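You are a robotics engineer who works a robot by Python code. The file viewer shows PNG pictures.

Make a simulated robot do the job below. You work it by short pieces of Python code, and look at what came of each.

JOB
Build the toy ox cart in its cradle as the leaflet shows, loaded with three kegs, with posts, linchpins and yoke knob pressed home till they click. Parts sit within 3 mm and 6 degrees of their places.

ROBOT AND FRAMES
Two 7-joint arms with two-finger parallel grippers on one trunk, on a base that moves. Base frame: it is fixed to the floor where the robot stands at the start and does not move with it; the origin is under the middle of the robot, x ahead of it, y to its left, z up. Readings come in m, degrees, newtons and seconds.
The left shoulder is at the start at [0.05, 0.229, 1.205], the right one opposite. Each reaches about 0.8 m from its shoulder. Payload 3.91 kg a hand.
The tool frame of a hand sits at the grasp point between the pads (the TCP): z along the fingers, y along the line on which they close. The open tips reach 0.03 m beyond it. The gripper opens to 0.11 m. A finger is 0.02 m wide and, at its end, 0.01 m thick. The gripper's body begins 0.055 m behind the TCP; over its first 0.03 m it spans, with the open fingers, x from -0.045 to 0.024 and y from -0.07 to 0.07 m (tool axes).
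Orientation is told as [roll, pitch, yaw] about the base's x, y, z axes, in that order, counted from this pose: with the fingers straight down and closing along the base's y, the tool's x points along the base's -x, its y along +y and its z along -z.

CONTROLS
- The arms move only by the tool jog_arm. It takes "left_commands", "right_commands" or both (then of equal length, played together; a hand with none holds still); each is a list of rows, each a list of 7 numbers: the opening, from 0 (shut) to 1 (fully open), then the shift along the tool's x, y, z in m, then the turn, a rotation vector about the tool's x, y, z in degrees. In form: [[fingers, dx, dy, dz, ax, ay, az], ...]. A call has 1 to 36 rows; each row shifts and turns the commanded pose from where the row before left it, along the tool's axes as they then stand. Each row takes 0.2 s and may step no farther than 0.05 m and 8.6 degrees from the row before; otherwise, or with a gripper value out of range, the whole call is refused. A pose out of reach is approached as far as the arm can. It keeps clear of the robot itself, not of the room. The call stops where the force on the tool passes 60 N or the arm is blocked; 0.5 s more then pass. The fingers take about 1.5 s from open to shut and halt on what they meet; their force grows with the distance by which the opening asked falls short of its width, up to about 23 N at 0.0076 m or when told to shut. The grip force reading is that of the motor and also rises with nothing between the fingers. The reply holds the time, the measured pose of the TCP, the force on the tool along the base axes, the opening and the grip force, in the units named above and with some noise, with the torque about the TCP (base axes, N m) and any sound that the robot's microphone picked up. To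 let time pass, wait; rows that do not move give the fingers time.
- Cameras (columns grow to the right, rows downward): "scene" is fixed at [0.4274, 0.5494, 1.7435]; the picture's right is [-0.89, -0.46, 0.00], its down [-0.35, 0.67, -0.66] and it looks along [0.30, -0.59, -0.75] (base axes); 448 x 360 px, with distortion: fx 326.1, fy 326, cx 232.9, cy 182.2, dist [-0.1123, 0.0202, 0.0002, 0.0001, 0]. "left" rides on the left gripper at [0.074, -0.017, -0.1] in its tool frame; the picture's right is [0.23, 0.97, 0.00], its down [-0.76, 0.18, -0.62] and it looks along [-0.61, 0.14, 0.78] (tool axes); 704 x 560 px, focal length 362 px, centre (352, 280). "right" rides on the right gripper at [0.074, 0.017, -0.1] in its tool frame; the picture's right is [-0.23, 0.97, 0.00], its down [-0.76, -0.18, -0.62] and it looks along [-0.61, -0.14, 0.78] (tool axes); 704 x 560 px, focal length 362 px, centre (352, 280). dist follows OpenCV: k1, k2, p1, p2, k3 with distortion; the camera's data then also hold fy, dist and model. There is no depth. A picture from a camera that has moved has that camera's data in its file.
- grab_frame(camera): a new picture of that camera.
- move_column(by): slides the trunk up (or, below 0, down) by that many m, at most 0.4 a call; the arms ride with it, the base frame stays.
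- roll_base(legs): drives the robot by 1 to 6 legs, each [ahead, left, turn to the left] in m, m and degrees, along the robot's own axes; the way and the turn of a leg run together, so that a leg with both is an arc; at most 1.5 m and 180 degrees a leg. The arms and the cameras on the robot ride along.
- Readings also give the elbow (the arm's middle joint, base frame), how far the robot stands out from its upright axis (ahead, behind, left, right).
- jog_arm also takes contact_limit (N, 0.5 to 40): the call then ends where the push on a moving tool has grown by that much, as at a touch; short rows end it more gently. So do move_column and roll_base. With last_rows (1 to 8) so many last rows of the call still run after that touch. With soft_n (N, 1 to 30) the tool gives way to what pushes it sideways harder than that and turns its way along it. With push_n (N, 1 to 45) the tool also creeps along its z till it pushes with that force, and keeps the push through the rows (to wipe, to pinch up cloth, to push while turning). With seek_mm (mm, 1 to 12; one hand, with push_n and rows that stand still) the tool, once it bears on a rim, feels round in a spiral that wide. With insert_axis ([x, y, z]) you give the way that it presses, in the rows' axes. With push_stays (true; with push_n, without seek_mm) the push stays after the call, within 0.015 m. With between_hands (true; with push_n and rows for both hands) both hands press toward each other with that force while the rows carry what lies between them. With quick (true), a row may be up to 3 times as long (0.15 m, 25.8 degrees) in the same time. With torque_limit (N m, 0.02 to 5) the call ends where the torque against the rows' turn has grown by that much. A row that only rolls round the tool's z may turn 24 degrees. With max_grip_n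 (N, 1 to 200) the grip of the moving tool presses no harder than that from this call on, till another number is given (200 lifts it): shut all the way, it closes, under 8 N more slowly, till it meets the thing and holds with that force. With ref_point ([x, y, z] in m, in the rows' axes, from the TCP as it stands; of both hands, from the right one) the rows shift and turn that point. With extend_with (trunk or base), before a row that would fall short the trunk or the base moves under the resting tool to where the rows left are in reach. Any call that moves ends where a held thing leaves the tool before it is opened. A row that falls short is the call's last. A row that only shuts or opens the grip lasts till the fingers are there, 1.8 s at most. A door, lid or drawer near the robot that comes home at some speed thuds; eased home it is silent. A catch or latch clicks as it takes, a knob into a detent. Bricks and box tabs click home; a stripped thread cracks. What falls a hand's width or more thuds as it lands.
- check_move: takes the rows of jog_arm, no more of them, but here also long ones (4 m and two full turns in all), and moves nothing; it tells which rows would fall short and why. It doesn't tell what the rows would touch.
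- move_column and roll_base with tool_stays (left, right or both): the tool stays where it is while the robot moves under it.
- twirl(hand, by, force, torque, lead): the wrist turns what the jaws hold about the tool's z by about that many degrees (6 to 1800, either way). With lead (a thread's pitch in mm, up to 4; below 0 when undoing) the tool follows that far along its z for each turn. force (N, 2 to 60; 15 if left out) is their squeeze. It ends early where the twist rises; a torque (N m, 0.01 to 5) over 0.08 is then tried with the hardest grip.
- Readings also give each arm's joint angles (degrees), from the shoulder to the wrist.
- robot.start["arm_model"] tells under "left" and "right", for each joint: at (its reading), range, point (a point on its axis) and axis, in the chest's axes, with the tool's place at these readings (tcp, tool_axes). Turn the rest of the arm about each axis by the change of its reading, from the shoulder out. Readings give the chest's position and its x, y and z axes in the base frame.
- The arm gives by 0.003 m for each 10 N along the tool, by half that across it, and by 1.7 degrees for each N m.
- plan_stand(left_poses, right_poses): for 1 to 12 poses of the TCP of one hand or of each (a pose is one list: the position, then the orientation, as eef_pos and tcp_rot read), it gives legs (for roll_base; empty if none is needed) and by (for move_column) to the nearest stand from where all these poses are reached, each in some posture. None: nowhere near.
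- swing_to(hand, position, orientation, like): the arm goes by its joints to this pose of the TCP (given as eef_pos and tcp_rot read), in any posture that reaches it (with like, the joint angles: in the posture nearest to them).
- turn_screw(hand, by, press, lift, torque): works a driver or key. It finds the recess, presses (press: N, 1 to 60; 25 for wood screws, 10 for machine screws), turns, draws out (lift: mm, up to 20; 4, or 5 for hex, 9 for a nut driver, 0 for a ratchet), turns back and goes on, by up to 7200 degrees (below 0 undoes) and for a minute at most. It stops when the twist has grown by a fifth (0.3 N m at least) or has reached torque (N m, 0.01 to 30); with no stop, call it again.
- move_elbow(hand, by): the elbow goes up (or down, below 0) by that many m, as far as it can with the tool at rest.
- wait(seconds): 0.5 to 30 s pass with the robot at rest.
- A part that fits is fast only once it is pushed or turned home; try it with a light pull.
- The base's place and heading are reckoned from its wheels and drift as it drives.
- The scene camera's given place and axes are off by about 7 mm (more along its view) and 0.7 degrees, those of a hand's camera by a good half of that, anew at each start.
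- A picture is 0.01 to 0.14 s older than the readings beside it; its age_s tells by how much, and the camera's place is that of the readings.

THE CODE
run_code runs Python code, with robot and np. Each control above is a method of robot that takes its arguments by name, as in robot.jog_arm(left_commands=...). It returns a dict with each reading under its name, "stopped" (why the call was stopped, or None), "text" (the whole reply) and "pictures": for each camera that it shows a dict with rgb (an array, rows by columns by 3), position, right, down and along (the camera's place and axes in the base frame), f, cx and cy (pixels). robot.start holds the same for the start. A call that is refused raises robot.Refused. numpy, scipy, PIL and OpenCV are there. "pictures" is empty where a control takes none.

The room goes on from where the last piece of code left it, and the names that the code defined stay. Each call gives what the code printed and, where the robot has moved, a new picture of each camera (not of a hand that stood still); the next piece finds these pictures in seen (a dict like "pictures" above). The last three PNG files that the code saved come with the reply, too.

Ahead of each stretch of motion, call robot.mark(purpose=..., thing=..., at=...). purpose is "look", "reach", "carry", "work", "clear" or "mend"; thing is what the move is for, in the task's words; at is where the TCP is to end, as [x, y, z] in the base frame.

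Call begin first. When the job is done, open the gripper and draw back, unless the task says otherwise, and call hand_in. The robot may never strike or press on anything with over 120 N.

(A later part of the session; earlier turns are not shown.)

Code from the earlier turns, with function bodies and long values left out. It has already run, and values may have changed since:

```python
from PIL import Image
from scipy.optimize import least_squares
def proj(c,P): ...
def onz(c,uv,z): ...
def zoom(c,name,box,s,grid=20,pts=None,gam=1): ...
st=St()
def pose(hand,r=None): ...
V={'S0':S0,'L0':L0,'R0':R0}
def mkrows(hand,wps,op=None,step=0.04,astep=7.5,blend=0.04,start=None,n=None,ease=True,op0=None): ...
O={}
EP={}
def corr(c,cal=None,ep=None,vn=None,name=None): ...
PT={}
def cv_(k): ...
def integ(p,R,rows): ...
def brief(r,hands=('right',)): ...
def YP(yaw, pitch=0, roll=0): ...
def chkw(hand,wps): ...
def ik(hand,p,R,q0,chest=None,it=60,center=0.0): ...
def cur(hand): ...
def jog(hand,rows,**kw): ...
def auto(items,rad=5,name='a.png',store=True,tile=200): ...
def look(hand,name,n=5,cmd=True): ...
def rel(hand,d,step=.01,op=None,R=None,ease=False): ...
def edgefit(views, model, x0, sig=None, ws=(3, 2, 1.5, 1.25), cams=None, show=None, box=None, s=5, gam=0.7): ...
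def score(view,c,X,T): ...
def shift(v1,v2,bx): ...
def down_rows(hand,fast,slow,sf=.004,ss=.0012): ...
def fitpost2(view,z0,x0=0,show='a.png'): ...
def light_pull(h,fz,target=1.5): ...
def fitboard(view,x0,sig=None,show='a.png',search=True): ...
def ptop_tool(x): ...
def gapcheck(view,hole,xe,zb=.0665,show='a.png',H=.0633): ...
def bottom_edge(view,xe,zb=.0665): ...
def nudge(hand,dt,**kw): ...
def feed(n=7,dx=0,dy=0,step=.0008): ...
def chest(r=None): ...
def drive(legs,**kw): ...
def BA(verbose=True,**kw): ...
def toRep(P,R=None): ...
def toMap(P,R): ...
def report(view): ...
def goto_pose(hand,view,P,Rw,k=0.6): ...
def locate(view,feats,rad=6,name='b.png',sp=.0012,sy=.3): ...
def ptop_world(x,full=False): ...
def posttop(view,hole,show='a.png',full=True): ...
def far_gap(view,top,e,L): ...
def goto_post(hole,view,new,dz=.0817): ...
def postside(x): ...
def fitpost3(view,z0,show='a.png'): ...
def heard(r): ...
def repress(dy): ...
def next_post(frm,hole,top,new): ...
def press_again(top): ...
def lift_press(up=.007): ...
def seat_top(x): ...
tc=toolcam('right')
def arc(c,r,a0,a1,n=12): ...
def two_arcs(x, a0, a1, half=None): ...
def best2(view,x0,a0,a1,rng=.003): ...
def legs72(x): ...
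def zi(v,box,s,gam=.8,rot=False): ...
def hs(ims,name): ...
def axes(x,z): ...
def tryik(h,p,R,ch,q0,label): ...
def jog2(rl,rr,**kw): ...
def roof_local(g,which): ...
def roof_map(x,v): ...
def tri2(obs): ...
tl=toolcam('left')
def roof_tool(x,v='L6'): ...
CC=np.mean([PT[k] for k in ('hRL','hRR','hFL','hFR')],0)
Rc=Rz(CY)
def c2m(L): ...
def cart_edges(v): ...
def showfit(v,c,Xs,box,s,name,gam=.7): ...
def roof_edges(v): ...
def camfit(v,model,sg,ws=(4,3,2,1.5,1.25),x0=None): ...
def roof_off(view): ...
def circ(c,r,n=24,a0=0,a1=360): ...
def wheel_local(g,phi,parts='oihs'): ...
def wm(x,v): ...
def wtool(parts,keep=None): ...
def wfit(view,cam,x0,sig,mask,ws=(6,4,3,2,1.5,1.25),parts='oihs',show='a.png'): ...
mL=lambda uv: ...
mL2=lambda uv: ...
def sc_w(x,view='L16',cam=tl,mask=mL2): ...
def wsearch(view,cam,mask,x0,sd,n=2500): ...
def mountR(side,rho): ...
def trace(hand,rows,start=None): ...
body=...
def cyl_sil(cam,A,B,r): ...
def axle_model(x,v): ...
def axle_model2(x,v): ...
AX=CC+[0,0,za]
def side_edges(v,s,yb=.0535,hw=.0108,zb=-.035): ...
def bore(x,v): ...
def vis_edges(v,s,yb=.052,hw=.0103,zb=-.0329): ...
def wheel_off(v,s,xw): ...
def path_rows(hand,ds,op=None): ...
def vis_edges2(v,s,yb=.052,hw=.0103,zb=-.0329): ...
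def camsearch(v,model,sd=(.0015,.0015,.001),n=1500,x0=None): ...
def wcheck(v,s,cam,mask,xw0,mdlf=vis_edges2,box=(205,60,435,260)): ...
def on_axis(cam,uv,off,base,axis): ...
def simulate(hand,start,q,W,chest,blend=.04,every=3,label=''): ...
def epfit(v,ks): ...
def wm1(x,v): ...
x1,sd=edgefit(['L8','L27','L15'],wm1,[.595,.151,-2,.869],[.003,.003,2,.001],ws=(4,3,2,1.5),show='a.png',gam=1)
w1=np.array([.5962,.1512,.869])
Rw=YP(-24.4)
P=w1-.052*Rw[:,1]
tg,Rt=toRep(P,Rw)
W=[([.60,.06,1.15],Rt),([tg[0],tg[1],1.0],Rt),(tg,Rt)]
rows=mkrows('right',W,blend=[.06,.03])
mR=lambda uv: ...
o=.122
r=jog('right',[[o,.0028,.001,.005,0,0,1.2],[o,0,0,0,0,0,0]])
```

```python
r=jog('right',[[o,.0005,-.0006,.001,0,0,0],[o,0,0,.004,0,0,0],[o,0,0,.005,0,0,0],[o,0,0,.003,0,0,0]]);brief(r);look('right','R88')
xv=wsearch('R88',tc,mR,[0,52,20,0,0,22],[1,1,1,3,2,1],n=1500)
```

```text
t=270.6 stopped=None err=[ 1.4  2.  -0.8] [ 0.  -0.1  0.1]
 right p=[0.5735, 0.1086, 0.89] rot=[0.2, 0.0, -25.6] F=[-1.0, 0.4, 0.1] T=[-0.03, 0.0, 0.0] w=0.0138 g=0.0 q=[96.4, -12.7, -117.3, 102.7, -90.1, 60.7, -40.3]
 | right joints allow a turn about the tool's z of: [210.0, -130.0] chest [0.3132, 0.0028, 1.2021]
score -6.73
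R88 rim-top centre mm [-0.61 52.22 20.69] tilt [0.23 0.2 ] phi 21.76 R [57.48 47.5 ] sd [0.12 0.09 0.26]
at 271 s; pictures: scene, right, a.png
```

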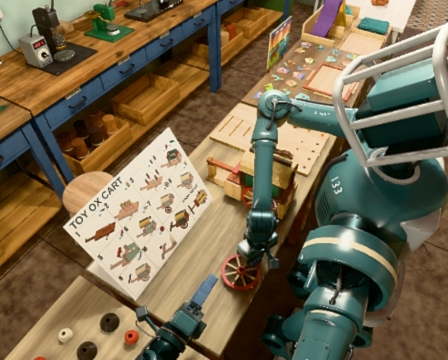

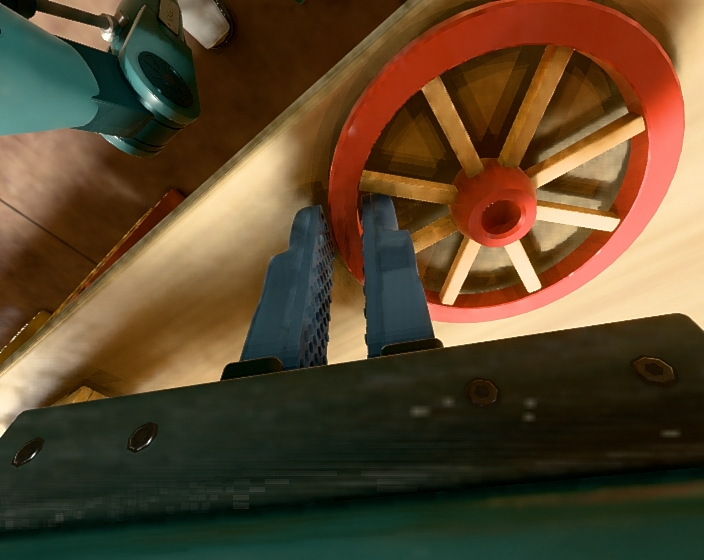

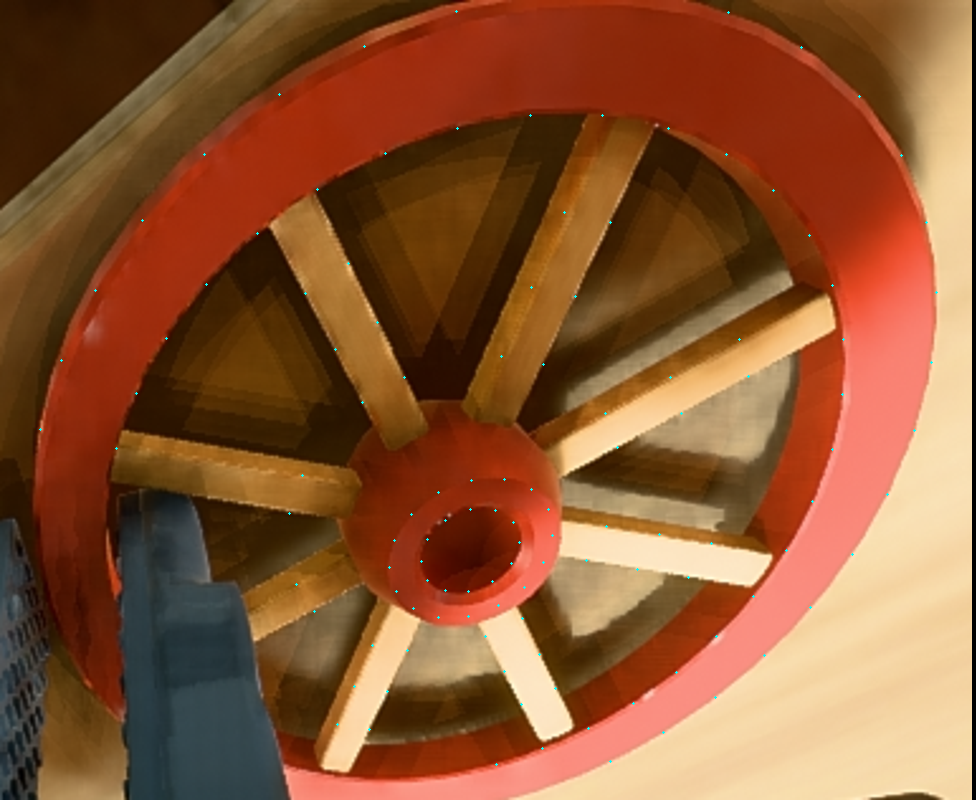

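```python
r=jog('right',[[o,0,0,.0005,0,0,0],[0,0,0,0,0,0,0]],max_grip_n=200);brief(r);look('right','R89');look('left','L29',cmd=False)
xv=wsearch('R89',tc,mR,[0,52,20,0,0,22],[1,1,1,1,1,1],n=1000)
for uv in ((50,312),(622,393),(688,490)): print(uv,onz(tl,uv,-.055),onz(tl,uv,-.07))
c=cv_('R70')
for uv,z in (((519,141),.8765),((570,129),.8765),((524,194),.884),((573,184),.884),((567,224),.884)): print(uv,onz(c,uv,z))
print(tri2([('R70',(573,184)),('R71',(602,213.5))]),tri2([('R70',(570.5,129)),('R71',(601,153))]))
Image.fromarray(V['L29']['rgb']).save('b.png')
```

```text
t=271.2 stopped=None err=[ 0.7  1.3 -0.8] [-0.  -0.2  0. ]
 right p=[0.5736, 0.1077, 0.8898] rot=[0.2, 0.0, -25.6] F=[1.0, -0.3, -0.1] T=[-0.05, -0.01, 0.02] w=0.0102 g=23.1 q=[96.3, -12.7, -117.4, 102.6, -90.2, 60.7, -40.3]
 | right joints allow a turn about the tool's z of: [210.0, -130.0] chest [0.3132, 0.0028, 1.2021]
score -6.34
R89 rim-top centre mm [ 1.19 52.16 19.57] tilt [-0.33 -0.06] phi 23.41 R [57.47 47.52] sd [0.12 0.08 0.24]
(50, 312) [ 0.0212 -0.0562 -0.055 ] [ 0.0389 -0.0427 -0.07  ]
(622, 393) [ 0.0219  0.0565 -0.055 ] [ 0.0393  0.0328 -0.07  ]
(688, 490) [-0.0174  0.11   -0.055 ] [ 0.013   0.0686 -0.07  ]
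(519, 141) [ 0.6281 -0.3708  0.8765]
(570, 129) [ 0.6287 -0.3509  0.8765]
(524, 194) [ 0.6489 -0.3711  0.884 ]
(573, 184) [ 0.6497 -0.3511  0.884 ]
(567, 224) [ 0.6696 -0.3518  0.884 ]
(array([ 0.6508, -0.3501,  0.882 ]), [array([ 0.1, -0.1]), array([-0.1,  0.1])]) (array([ 0.6296, -0.3498,  0.8746]), [array([ 0., -0.]), array([-0.,  0.])])
at 271 s; pictures: scene, right, a.png, b.png
```

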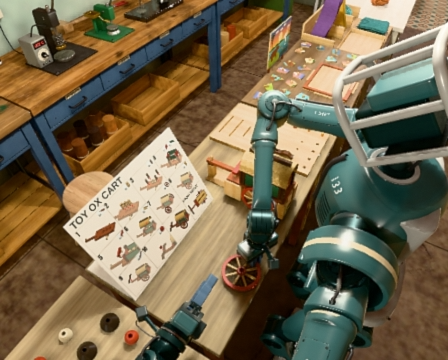

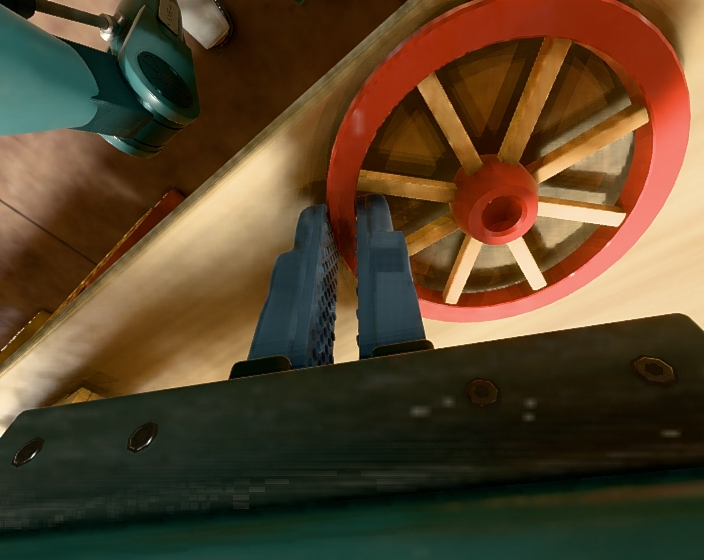

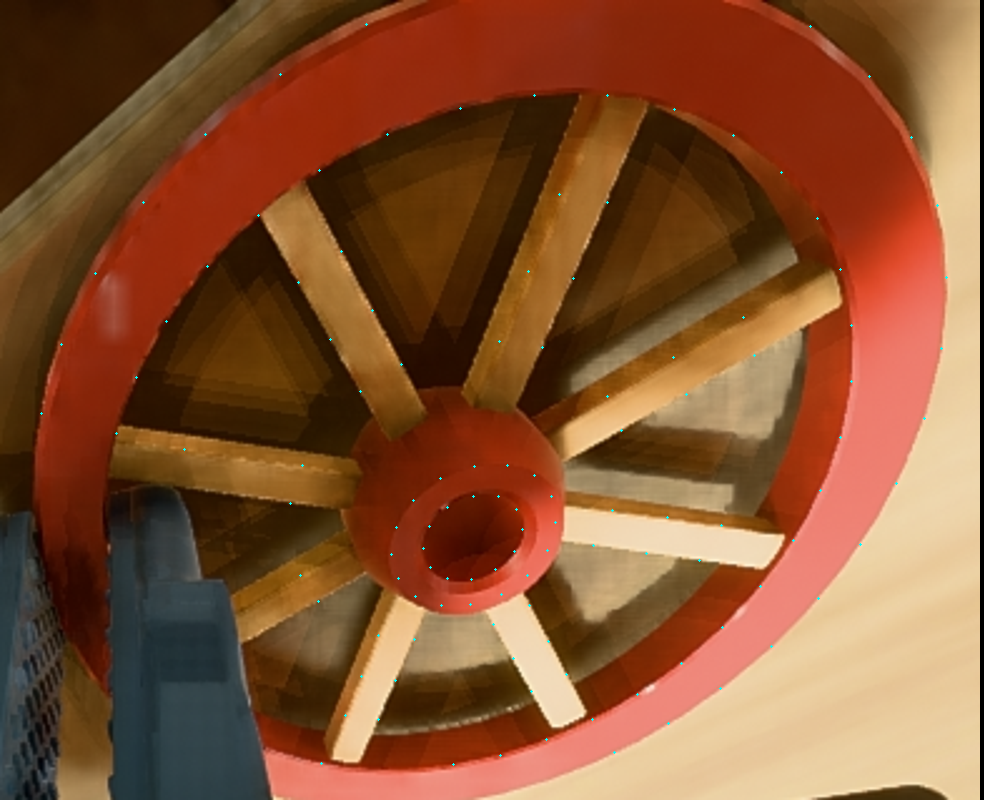

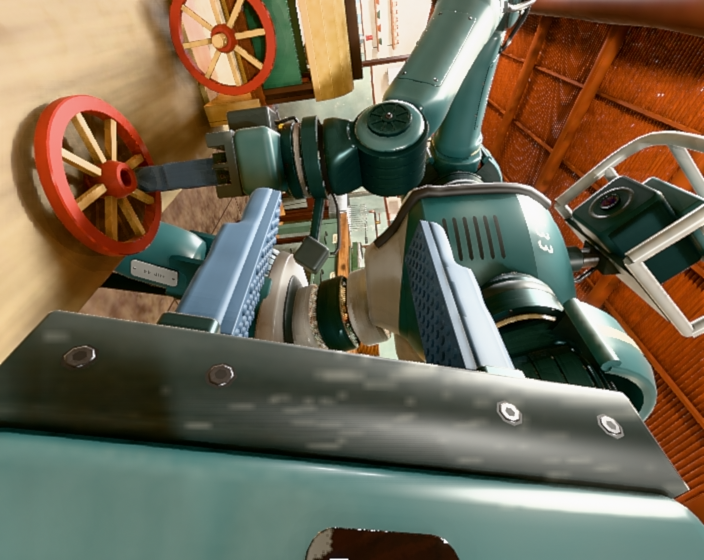

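```python
RmR=mountR(-1,21.6);hubR=np.array([xv[0],xv[1],.0376])
P=AX+Rc@[0,-(.096+.009),.001]-RmR@hubR;tg,Rt=toRep(P,RmR);print(tg)
p,R=cur('right');pre=[[0,*map(float,R.T@[0,0,z]),0,0,0] for z in (.006,)];s=integ(p,R,pre)
W=[([p[0],p[1],1.155],R),([.615,-.24,1.16],YP(-50,0,0)),(tg+[0,-.035,.05],Rt),(tg,Rt)];chkw('right',W)
rows=pre+mkrows('right',W,blend=[.07,.06,.03],start=s,step=.045);print(len(rows))
rim=np.vstack([circ([xv[0],xv[1],z],.0575,36)[0] for z in (.02,.03)])
def cartdist(X):
    q=(X-CC)@Rc;d1=np.linalg.norm(np.maximum(np.abs(q-[0.02,0,.02])-[.105,.051,.11],0),axis=1);d2=np.linalg.norm(np.maximum(np.abs(q-[0,.066,-.024])-[.058,.013,.058],0),axis=1);d3=np.linalg.norm(np.maximum(np.abs(q-[0,0,-.024])-[.006,.096,.006],0),axis=1);return np.minimum(np.minimum(d1,d2),d3).min()
q=np.array(st.last['right_joint angles'])
for p_,R_ in trace('right',rows):
    Xw=rim@R_.T+p_;B=body@R_.T+p_;q,e,pts=ik('right',p_,R_,q);print(p_.round(3),'wheel zmin %.3f cart %.3f | body zmin %.3f cart %.3f'%(Xw[:,2].min(),cartdist(Xw),B[:,2].min(),cartdist(B)),q.round(0),'%.3f'%e)
```

```text
[ 0.6255 -0.28    0.9615]
every row is in reach
33
[0.572 0.107 0.896] wheel zmin 0.865 cart 0.151 | body zmin 0.951 cart 0.084 [  97.  -13. -116.  103.  -89.   61.  -41.] 0.000
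[0.572 0.107 0.922] wheel zmin 0.892 cart 0.148 | body zmin 0.977 cart 0.085 [ 100.  -11. -113.  105.  -87.   63.  -41.] 0.000
[0.572 0.107 0.967] wheel zmin 0.937 cart 0.149 | body zmin 1.022 cart 0.099 [ 104.   -9. -108.  107.  -82.   67.  -42.] 0.000
[0.572 0.107 1.012] wheel zmin 0.982 cart 0.157 | body zmin 1.067 cart 0.112 [ 108.   -7. -102.  107.  -76.   71.  -44.] 0.000
[0.572 0.107 1.056] wheel zmin 1.026 cart 0.166 | body zmin 1.111 cart 0.120 [112.  -6. -97. 107. -71.  76. -46.] 0.000
[0.573 0.106 1.101] wheel zmin 1.071 cart 0.184 | body zmin 1.156 cart 0.142 [115.  -4. -92. 105. -66.  80. -47.] 0.000
[0.575 0.087 1.14 ] wheel zmin 1.110 cart 0.170 | body zmin 1.195 cart 0.158 [118.   0. -88. 106. -62.  84. -48.] 0.000
[0.58  0.046 1.156] wheel zmin 1.126 cart 0.136 | body zmin 1.211 cart 0.153 [119.   8. -87. 111. -60.  86. -47.] 0.000
[0.585 0.002 1.157] wheel zmin 1.127 cart 0.097 | body zmin 1.212 cart 0.145 [120.  17. -87. 118. -60.  87. -46.] 0.000
[ 0.591 -0.042  1.157] wheel zmin 1.127 cart 0.068 | body zmin 1.212 cart 0.146 [120.  26. -87. 123. -59.  88. -46.] 0.000
[ 0.596 -0.087  1.158] wheel zmin 1.128 cart 0.061 | body zmin 1.213 cart 0.146 [120.  35. -88. 127. -59.  91. -48.] 0.000
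[ 0.602 -0.131  1.158] wheel zmin 1.128 cart 0.062 | body zmin 1.213 cart 0.147 [120.  44. -88. 130. -59.  94. -51.] 0.000
[ 0.607 -0.175  1.159] wheel zmin 1.129 cart 0.063 | body zmin 1.214 cart 0.148 [120.  54. -89. 131. -60.  97. -55.] 0.000
[ 0.612 -0.213  1.155] wheel zmin 1.121 cart 0.055 | body zmin 1.207 cart 0.141 [119.  62. -90. 130. -60. 100. -58.] 0.000
[ 0.614 -0.23   1.147] wheel zmin 1.107 cart 0.043 | body zmin 1.193 cart 0.133 [117.  66. -91. 128. -58. 100. -59.] 0.000
[ 0.615 -0.241  1.14 ] wheel zmin 1.093 cart 0.032 | body zmin 1.177 cart 0.127 [115.  70. -92. 126. -56.  99. -59.] 0.000
[ 0.616 -0.25   1.132] wheel zmin 1.078 cart 0.024 | body zmin 1.161 cart 0.118 [113.  72. -94. 123. -54.  98. -58.] 0.000
[ 0.617 -0.257  1.123] wheel zmin 1.063 cart 0.017 | body zmin 1.144 cart 0.110 [111.  74. -95. 121. -52.  97. -58.] 0.000
[ 0.618 -0.262  1.115] wheel zmin 1.049 cart 0.012 | body zmin 1.126 cart 0.104 [109.  77. -96. 119. -49.  96. -57.] 0.000
[ 0.619 -0.267  1.107] wheel zmin 1.034 cart 0.010 | body zmin 1.108 cart 0.100 [107.  78. -98. 117. -46.  95. -57.] 0.000
[ 0.619 -0.271  1.098] wheel zmin 1.020 cart 0.011 | body zmin 1.089 cart 0.099 [105.  80. -99. 115. -44.  93. -56.] 0.000
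[ 0.62  -0.275  1.09 ] wheel zmin 1.007 cart 0.015 | body zmin 1.071 cart 0.101 [ 103.   82. -101.  113.  -40.   92.  -56.] 0.000
[ 0.621 -0.28   1.082] wheel zmin 0.993 cart 0.021 | body zmin 1.053 cart 0.107 [ 101.   83. -102.  111.  -37.   90.  -56.] 0.000
[ 0.621 -0.284  1.073] wheel zmin 0.981 cart 0.029 | body zmin 1.035 cart 0.116 [  99.   84. -104.  109.  -33.   89.  -56.] 0.000
[ 0.622 -0.288  1.065] wheel zmin 0.969 cart 0.038 | body zmin 1.018 cart 0.122 [  96.   86. -106.  107.  -30.   87.  -56.] 0.000
[ 0.622 -0.292  1.056] wheel zmin 0.958 cart 0.046 | body zmin 1.002 cart 0.128 [  94.   87. -108.  106.  -25.   86.  -56.] 0.000
[ 0.623 -0.296  1.048] wheel zmin 0.947 cart 0.055 | body zmin 0.986 cart 0.137 [  92.   88. -110.  104.  -21.   84.  -56.] 0.000
[ 0.624 -0.301  1.04 ] wheel zmin 0.937 cart 0.053 | body zmin 0.971 cart 0.144 [  90.   88. -112.  103.  -16.   83.  -57.] 0.000
[ 0.624 -0.305  1.031] wheel zmin 0.926 cart 0.050 | body zmin 0.957 cart 0.141 [  87.   89. -114.  102.  -12.   82.  -57.] 0.000
[ 0.625 -0.307  1.02 ] wheel zmin 0.915 cart 0.048 | body zmin 0.942 cart 0.137 [  85.   89. -116.  101.   -6.   80.  -58.] 0.000
[ 0.625 -0.306  1.004] wheel zmin 0.899 cart 0.043 | body zmin 0.923 cart 0.130 [  82.   88. -119.  100.   -0.   78.  -60.] 0.000
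[ 0.626 -0.289  0.974] wheel zmin 0.869 cart 0.043 | body zmin 0.893 cart 0.111 [  78.   84. -122.   99.    4.   75.  -67.] 0.000
[ 0.626 -0.28   0.961] wheel zmin 0.856 cart 0.050 | body zmin 0.880 cart 0.102 [  76.   82. -123.   99.    6.   73.  -69.] 0.000
at 271 s; pictures: scene
```

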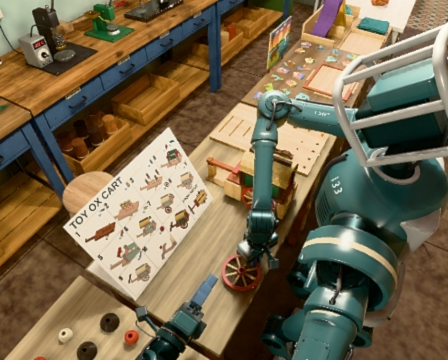

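```python
W=[([p[0],p[1],1.155],R),([.615,-.285,1.155],YP(-55,0,0)),(tg+[0,-.035,.05],Rt),(tg,Rt)]
rows=pre+mkrows('right',W,blend=[.07,.05,.03],start=s,step=.045);print(len(rows),min(cartdist(rim@R_.T+p_) for p_,R_ in trace('right',rows)))
print(robot.check_move(right_commands=rows)['text'])
robot.mark(purpose='carry',thing='wheel',at=list(tg+[0,.053,0]))
r=jog('right',rows);brief(r);print(heard(r));look('right','R90')
xv2=wfit('R90',tc,xv,[.003,.003,.003,.1,.1,1,3,.0001,.0001],mR,ws=(2,1.5,1.25),show=None)
showfit('R90',cv_('R90'),[(side_edges('R90',-1,.052,.0103,-.0329)[0],(0,255,255))],(270,0,570,280),3.6,'a.png',gam=.8)
```

```text
34 0.03457183120000883
every row is in reach
t=273.4 stopped=stopped in row 9 (right hand): the held thing left the tool; the commanded pose is now the measured one err=[-49.3 352.7 185.3] [-46.9 -97.7  98.7]
 right p=[0.5772, 0.0712, 1.1485] rot=[0.1, -0.1, -28.2] F=[-0.8, 0.3, 0.3] T=[-0.05, 0.03, 0.01] w=0.0 g=18.5 q=[118.8, 4.1, -87.5, 109.2, -61.5, 84.7, -47.1]
 | right joints allow a turn about the tool's z of: [210.0, -130.0]
 | stopped in row 9 (right hand): the held thing left the tool; the commanded pose is now the measured one chest [0.3128, 0.006, 1.2051]

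R90 rim-top centre mm [ 1.63 52.14 18.95] tilt [ 0.17 -1.35] phi 22.50 R [57.45 47.55] sd [0.14 0.11 0.27]
at 273 s; pictures: scene, right, a.png
```

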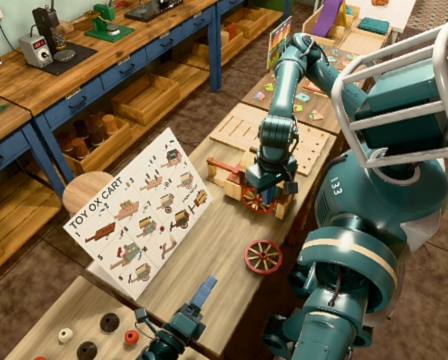

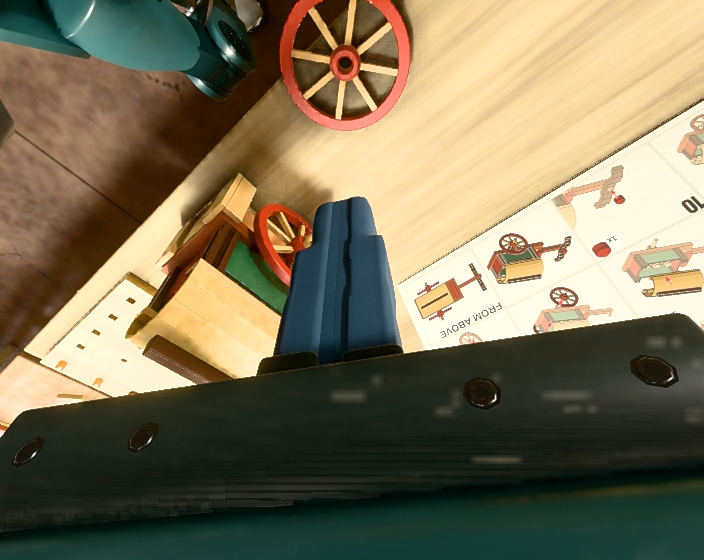

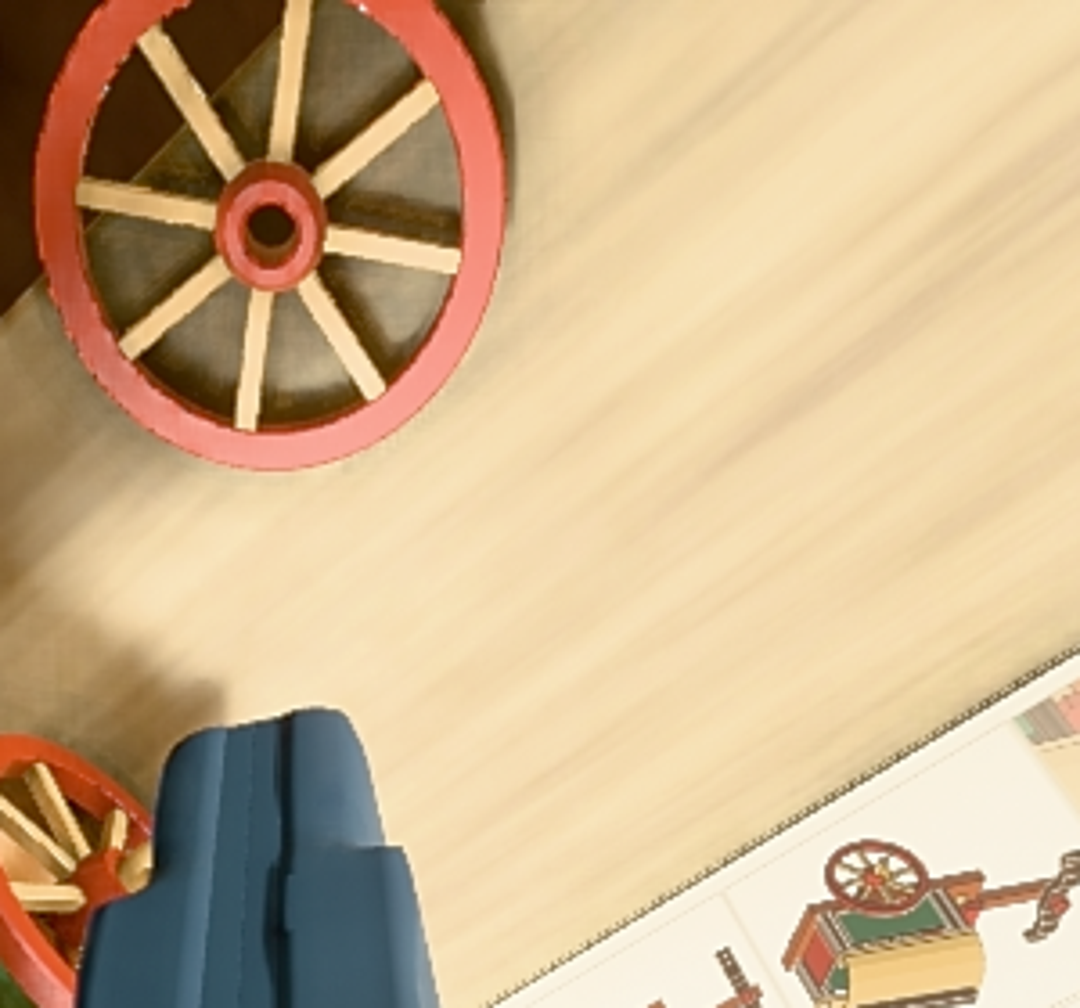

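```python
print(r['text']);look('right','R91');look('left','L30',cmd=False)
c=cv_('R91');print(onz(c,(345.3,63.2),.877),tri2([('R91',(345.3,63.2)),('R90',(345.3,63.2))])[0])
zoom(V['L30'],'b.png',(0,0,352,330),3,20)
for uv in ((280,79),(230,133),(180,187),(350,10)): print('edge',onz(c,uv,.851))
s_=robot.grab_frame(camera='scene');zoom(s_['pictures']['scene'],'c.png',(200,150,330,310),6,20)
```

```text
time: 273.4
left_eef_pos: [0.6142, 0.3212, 1.0481]
left_tcp_rot: [90.0, 20.2, 178.4]
left_ft_force: [0.5, 0.5, -0.3]
left_ft_torque: [0.01, -0.01, 0.01]
left_gripper_width: 0.0545
left_finger_force: 0.0
left_joint angles: [72.3, 93.1, -102.7, 103.7, -1.9, 80.9, -50.1]
left_elbow: [0.3628, 0.5429, 1.1966]
right_eef_pos: [0.5772, 0.0712, 1.1485]
right_tcp_rot: [0.1, -0.1, -28.2]
right_ft_force: [-0.8, 0.3, 0.3]
right_ft_torque: [-0.05, 0.03, 0.01]
right_gripper_width: 0.0
right_finger_force: 18.5
right_joint angles: [118.8, 4.1, -87.5, 109.2, -61.5, 84.7, -47.1]
right_elbow: [0.6341, -0.2258, 1.3538]
right joints allow a turn about the tool's z of: [210.0, -130.0]
trunk travel left (down, up): [-0.423, 0.08]
robot x, y, heading: [0.3105, 0.0049, 0.3]
stands out: [0.406, 0.295, 0.594, 0.295]
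chest position: [0.3128, 0.006, 1.2051]
chest axes: [[1.0, 0.0041, -0.0001], [-0.0041, 1.0, -0.0027], [0.0, 0.0027, 1.0]]
stopped in row 9 (right hand): the held thing left the tool; the commanded pose is now the measured one
[0.5588 0.0807 0.877 ] [0.5153 0.1291 1.3372]
edge [0.5296 0.0226 0.851 ]
edge [ 0.5282 -0.054   0.851 ]
edge [ 0.5266 -0.1459  0.851 ]
edge [0.5345 0.1077 0.851 ]
at 273 s; pictures: b.png, c.png
```

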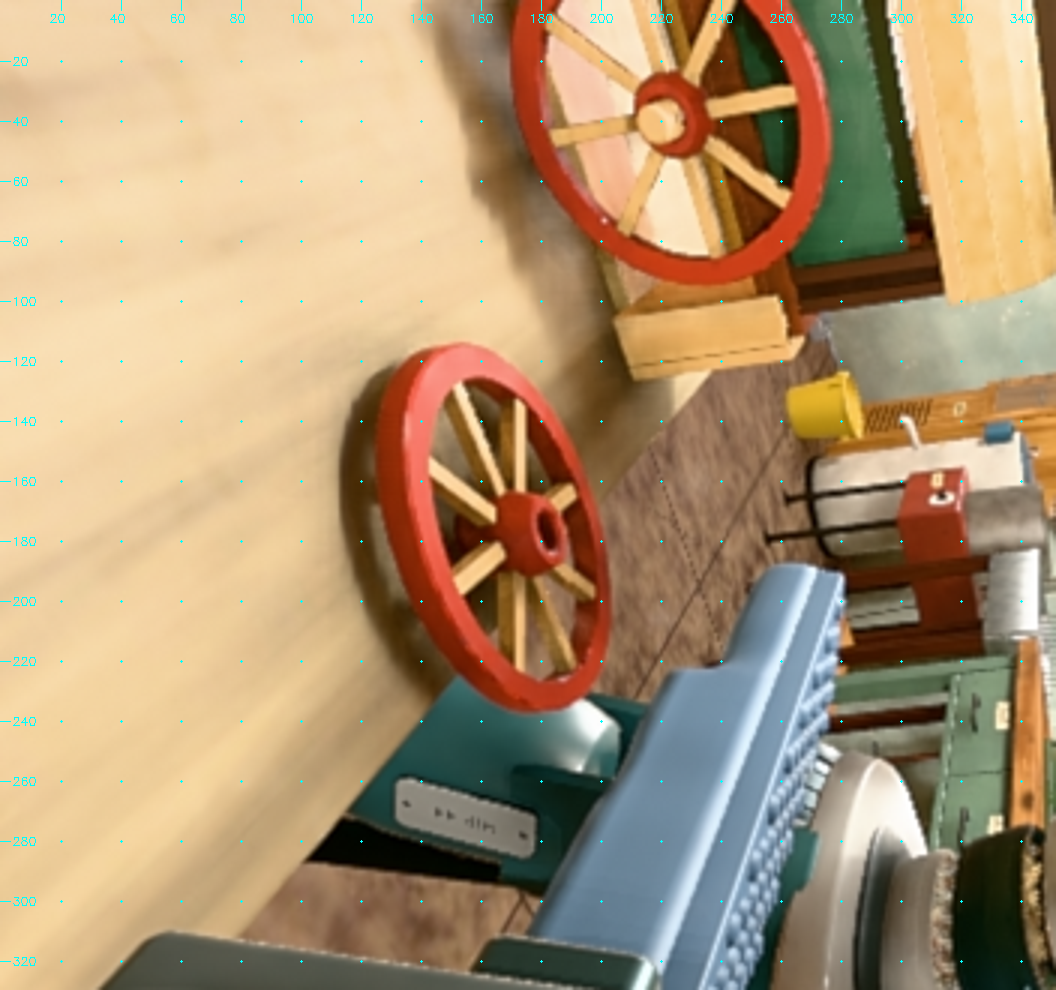

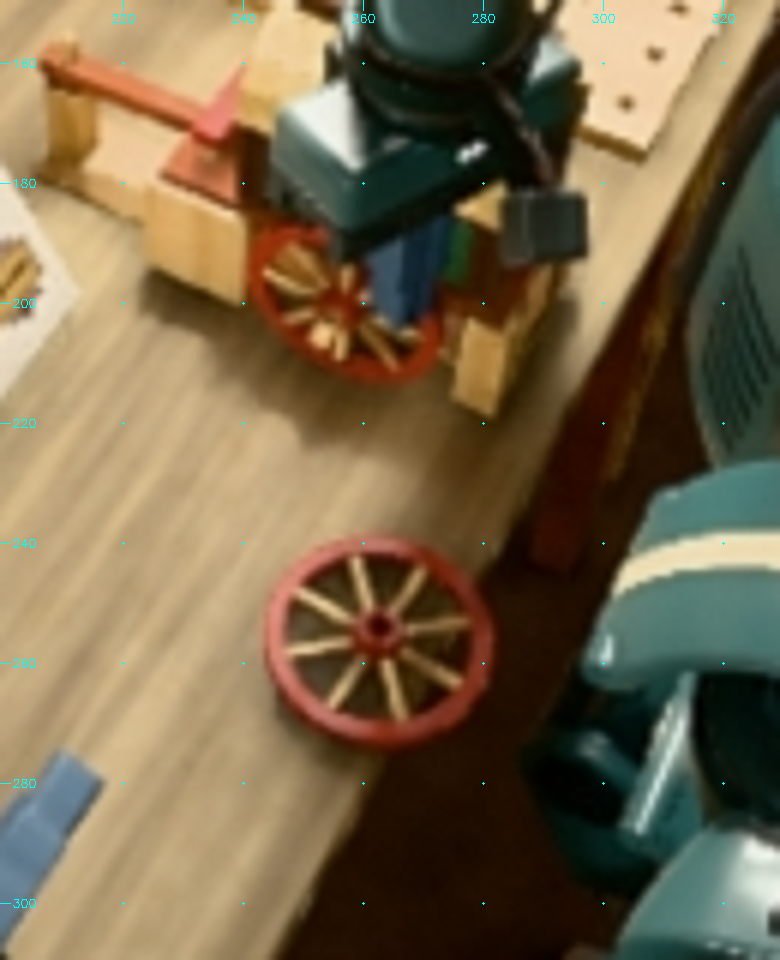

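```python
c=cv_('R91');hubp=onz(c,(345.3,63.2),.877)
for uv in ((398,73),(374,110),(338.5,118.5),(304,98),(292,53),(391,26)):
    dd=onz(c,uv,.867)-hubp;print(round(np.degrees(np.arctan2(dd[1],dd[0]))%45,1),end=' ')
best=max((score('R91',c,*[a[(proj(c,wm1([hubp[0]+dx,hubp[1]+dy,ph,.869],'R91')[0])[:,1]>2)] for a in wm1([hubp[0]+dx,hubp[1]+dy,ph,.869],'R91')]),dx,dy,ph) for dx in (-.001,0,.001) for dy in (-.001,0,.001) for ph in np.arange(-22,23,1.));print(best)
x1,sd=edgefit(['R91'],wm1,[hubp[0]+best[1],hubp[1]+best[2],best[3],.869],[.003,.003,2,.001],ws=(2,1.5,1.25),show='a.png',gam=1);print(x1)
```

```text
37.6 37.2 39.7 40.5 40.7 37.1 (np.float64(8.215615706298507), 0, -0.001, np.float64(-6.0))
[ 0.5591  0.0795 -5.7037  0.8699]
at 273 s; pictures: a.png
```

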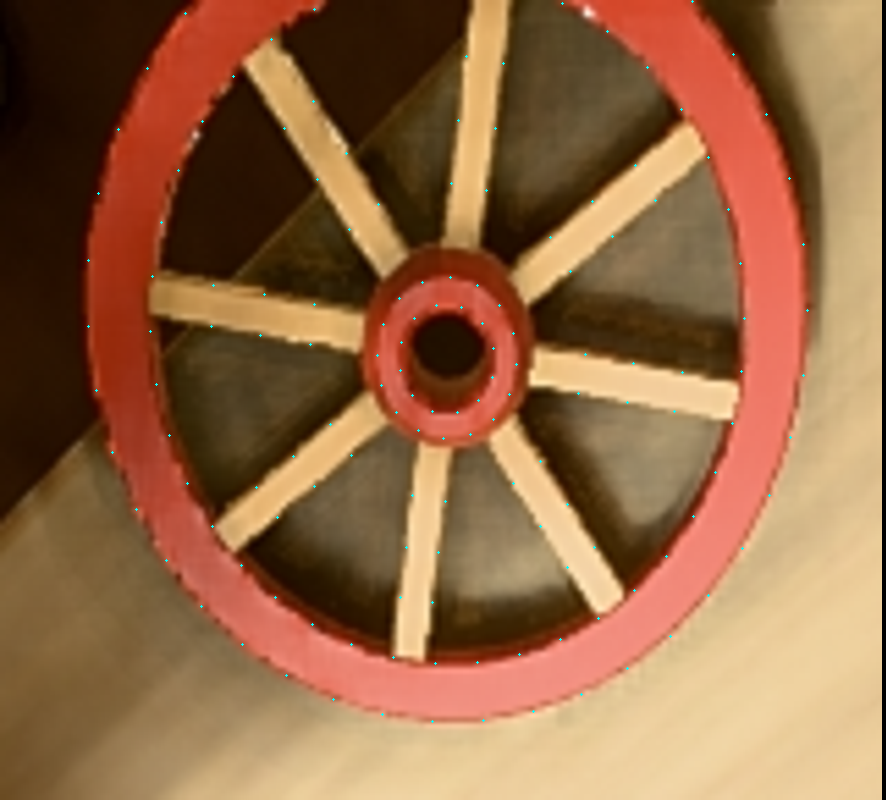

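```python
Rw=YP(16.8);P=np.array([x1[0],x1[1],.905])-.052*Rw[:,1];tg,Rt=toRep(P,Rw);tg=tg+[-.0005,-.001,.001];print(tg)
st.cmd['right']=pose('right');p,R=cur('right');W=[([tg[0],tg[1],.98],Rt),(tg,Rt)];chkw('right',W)
rows=mkrows('right',W,blend=.03,op=.122);print(len(rows))
robot.mark(purpose='mend',thing='wheel',at=[tg[0],tg[1],.886])
r=jog('right',rows,max_grip_n=200);brief(r);print(heard(r));look('right','R92')
xv=wsearch('R92',tc,mR,[0,52,36,0,0,22.5],[1.5,1.5,1.5,.3,.3,1])
```

```text
[0.5743 0.0305 0.906 ]
every row is in reach
9
t=275.6 stopped=None err=[-0.4  0.1 -4.1] [ 0.3 -0.1 -0.2]
 right p=[0.574, 0.0295, 0.9022] rot=[0.2, -0.1, 16.7] F=[0.7, -0.2, -0.5] T=[-0.01, -0.01, 0.01] w=0.0142 g=0.0 q=[92.6, 4.4, -114.2, 118.3, -99.6, 67.5, -81.2]
 | right joints allow a turn about the tool's z of: [260.0, -90.0] chest [0.3137, 0.0032, 1.203]

score -6.44
R92 rim-top centre mm [-0.78 51.34 34.32] tilt [0.25 0.23] phi 22.75 R [57.47 47.53] sd [0.11 0.09 0.26]
at 276 s; pictures: scene, right, a.png
```

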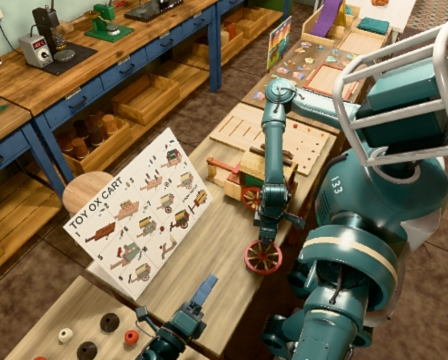

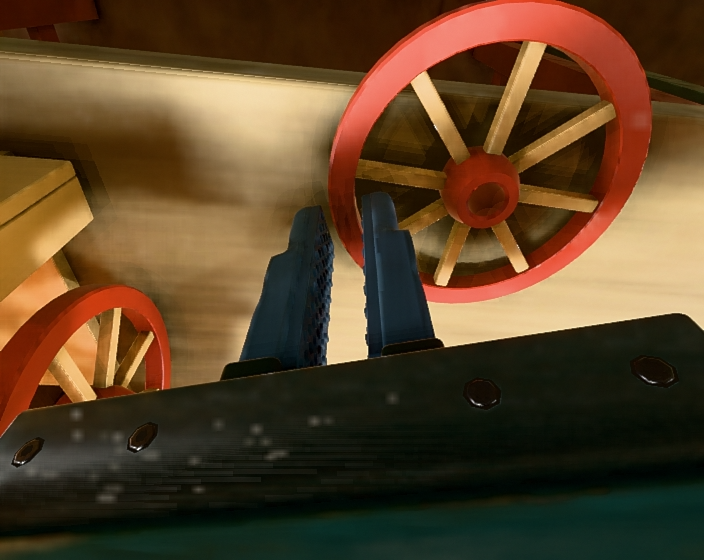

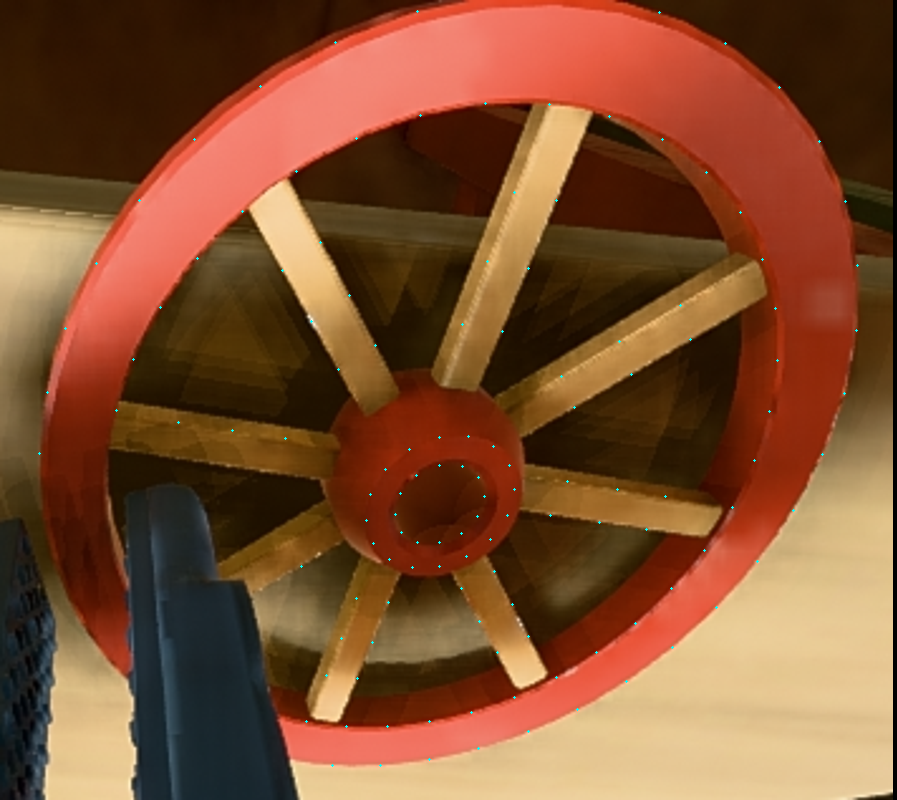

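```python
r=jog('right',[[o,-.0007,-.0007,.002,0,0,0],[o,0,0,.005,0,0,0],[o,0,0,.005,0,0,0],[o,0,0,.004,0,0,0],[o,0,0,.0018,0,0,0]]);brief(r);look('right','R93')
xv=wsearch('R93',tc,mR,[0,52,16.5,0,0,22.7],[1,1,1,3,2,1],n=1500)
```

```text
t=277.1 stopped=None err=[ 0.1 -1.6 -1.8] [ 0.2  0.  -0.3]
 right p=[0.5742, 0.0283, 0.8864] rot=[0.2, -0.2, 16.6] F=[-0.4, 0.9, -0.7] T=[-0.04, -0.01, 0.01] w=0.0142 g=0.0 q=[90.8, 3.9, -116.1, 116.9, -102.0, 66.4, -81.0]
 | right joints allow a turn about the tool's z of: [280.0, -90.0] chest [0.3137, 0.0032, 1.203]
score -6.35
R93 rim-top centre mm [ 0.24 52.25 18.1 ] tilt [0.26 0.26] phi 22.83 R [57.48 47.51] sd [0.11 0.09 0.24]
at 277 s; pictures: scene, right, a.png
```

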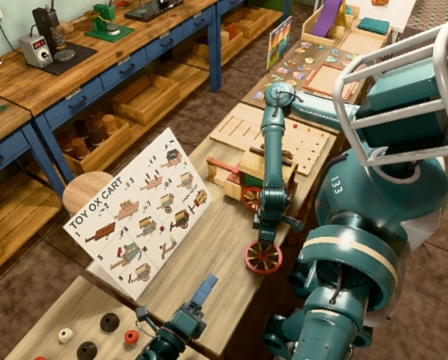

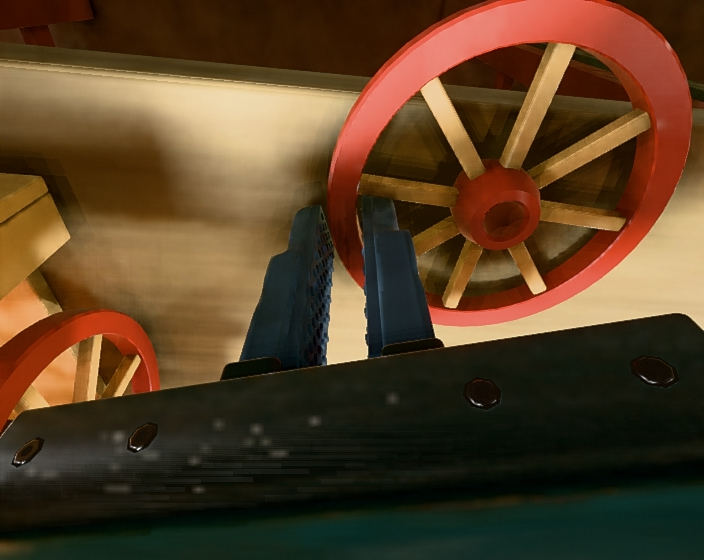

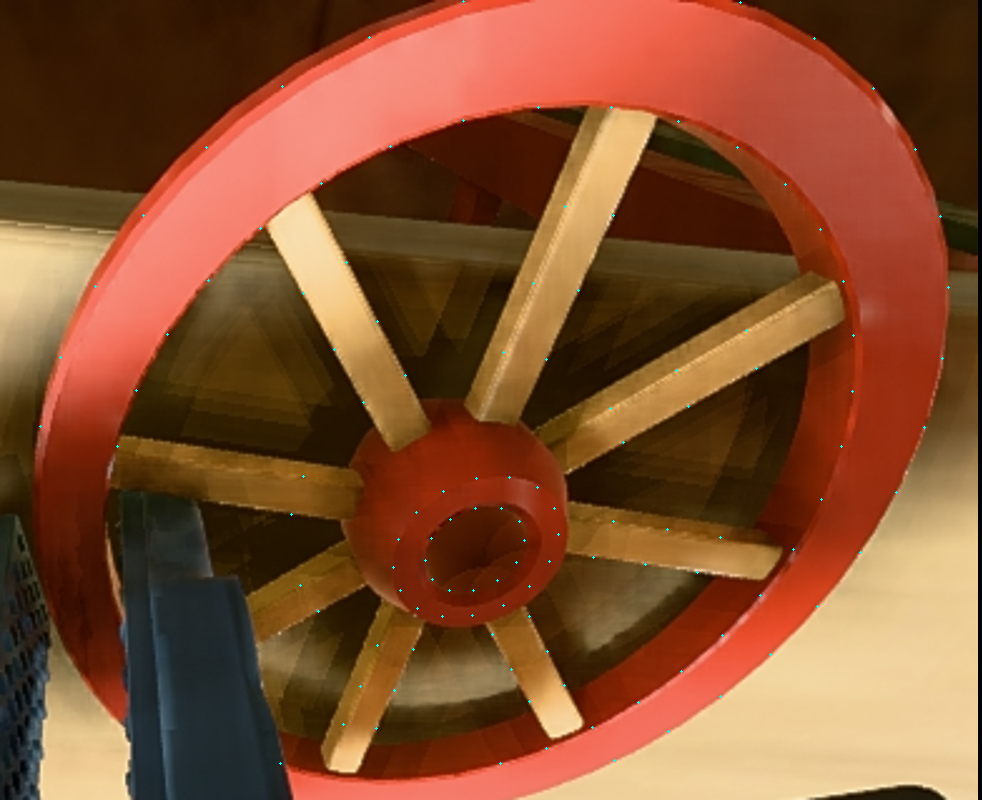

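```python
r=jog('right',[[o,0,0,.002,0,0,0],[o,0,0,0,0,0,0],[0,0,0,0,0,0,0],[0,0,0,0,0,0,0]],max_grip_n=200);brief(r);look('right','R94')
xv=wsearch('R94',tc,mR,[.5,52,16,0,0,22.7],[1,1,1,1,1,1],n=800)
if abs(r['right_mean force'][2])<3:
    robot.mark(purpose='carry',thing='wheel',at=[.6255,-.227,.961])
    r=jog('right',rel('right',[0,0,.010],step=.0034));brief(r);look('right','R95')
    xv=wsearch('R95',tc,mR,np.r_[xv[:3]*1e3,0,0,xv[6]],[1,1,1.5,3,2,1],n=1500)
```

```text
t=278.2 stopped=None err=[-1.3 -0.4 -2.1] [ 0.3  0.  -0.2]
 right p=[0.5751, 0.0288, 0.8846] rot=[0.2, -0.2, 16.6] F=[0.3, 0.5, 0.3] T=[-0.07, -0.01, -0.01] w=0.0101 g=22.6 q=[90.6, 3.9, -116.3, 116.8, -102.2, 66.3, -81.0]
 | left_mean force: [0.08, 0.19, -0.12]
 | right_mean force: [-0.18, 0.12, 0.31]
 | right joints allow a turn about the tool's z of: [280.0, -90.0] chest [0.3137, 0.0032, 1.203]
score -6.27
R94 rim-top centre mm [ 1.1  52.23 16.  ] tilt [0.23 0.12] phi 23.72 R [57.48 47.51] sd [0.11 0.09 0.24]
t=279.1 stopped=None err=[ 0.3 -0.3 -1.7] [ 0.2 -0.1 -0.3]
 right p=[0.5742, 0.0297, 0.8938] rot=[0.2, -0.2, 16.6] F=[0.4, -0.3, -0.7] T=[-0.02, 0.0, 0.0] w=0.0101 g=23.0 q=[91.7, 4.2, -115.1, 117.6, -100.9, 67.0, -81.1]
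 | right joints allow a turn about the tool's z of: [270.0, -90.0] chest [0.3137, 0.0032, 1.203]
score -6.01
R95 rim-top centre mm [ 1.1  52.25 16.01] tilt [0.27 0.13] phi 23.75 R [57.48 47.52] sd [0.11 0.09 0.24]
at 279 s; pictures: scene, right, a.png
```

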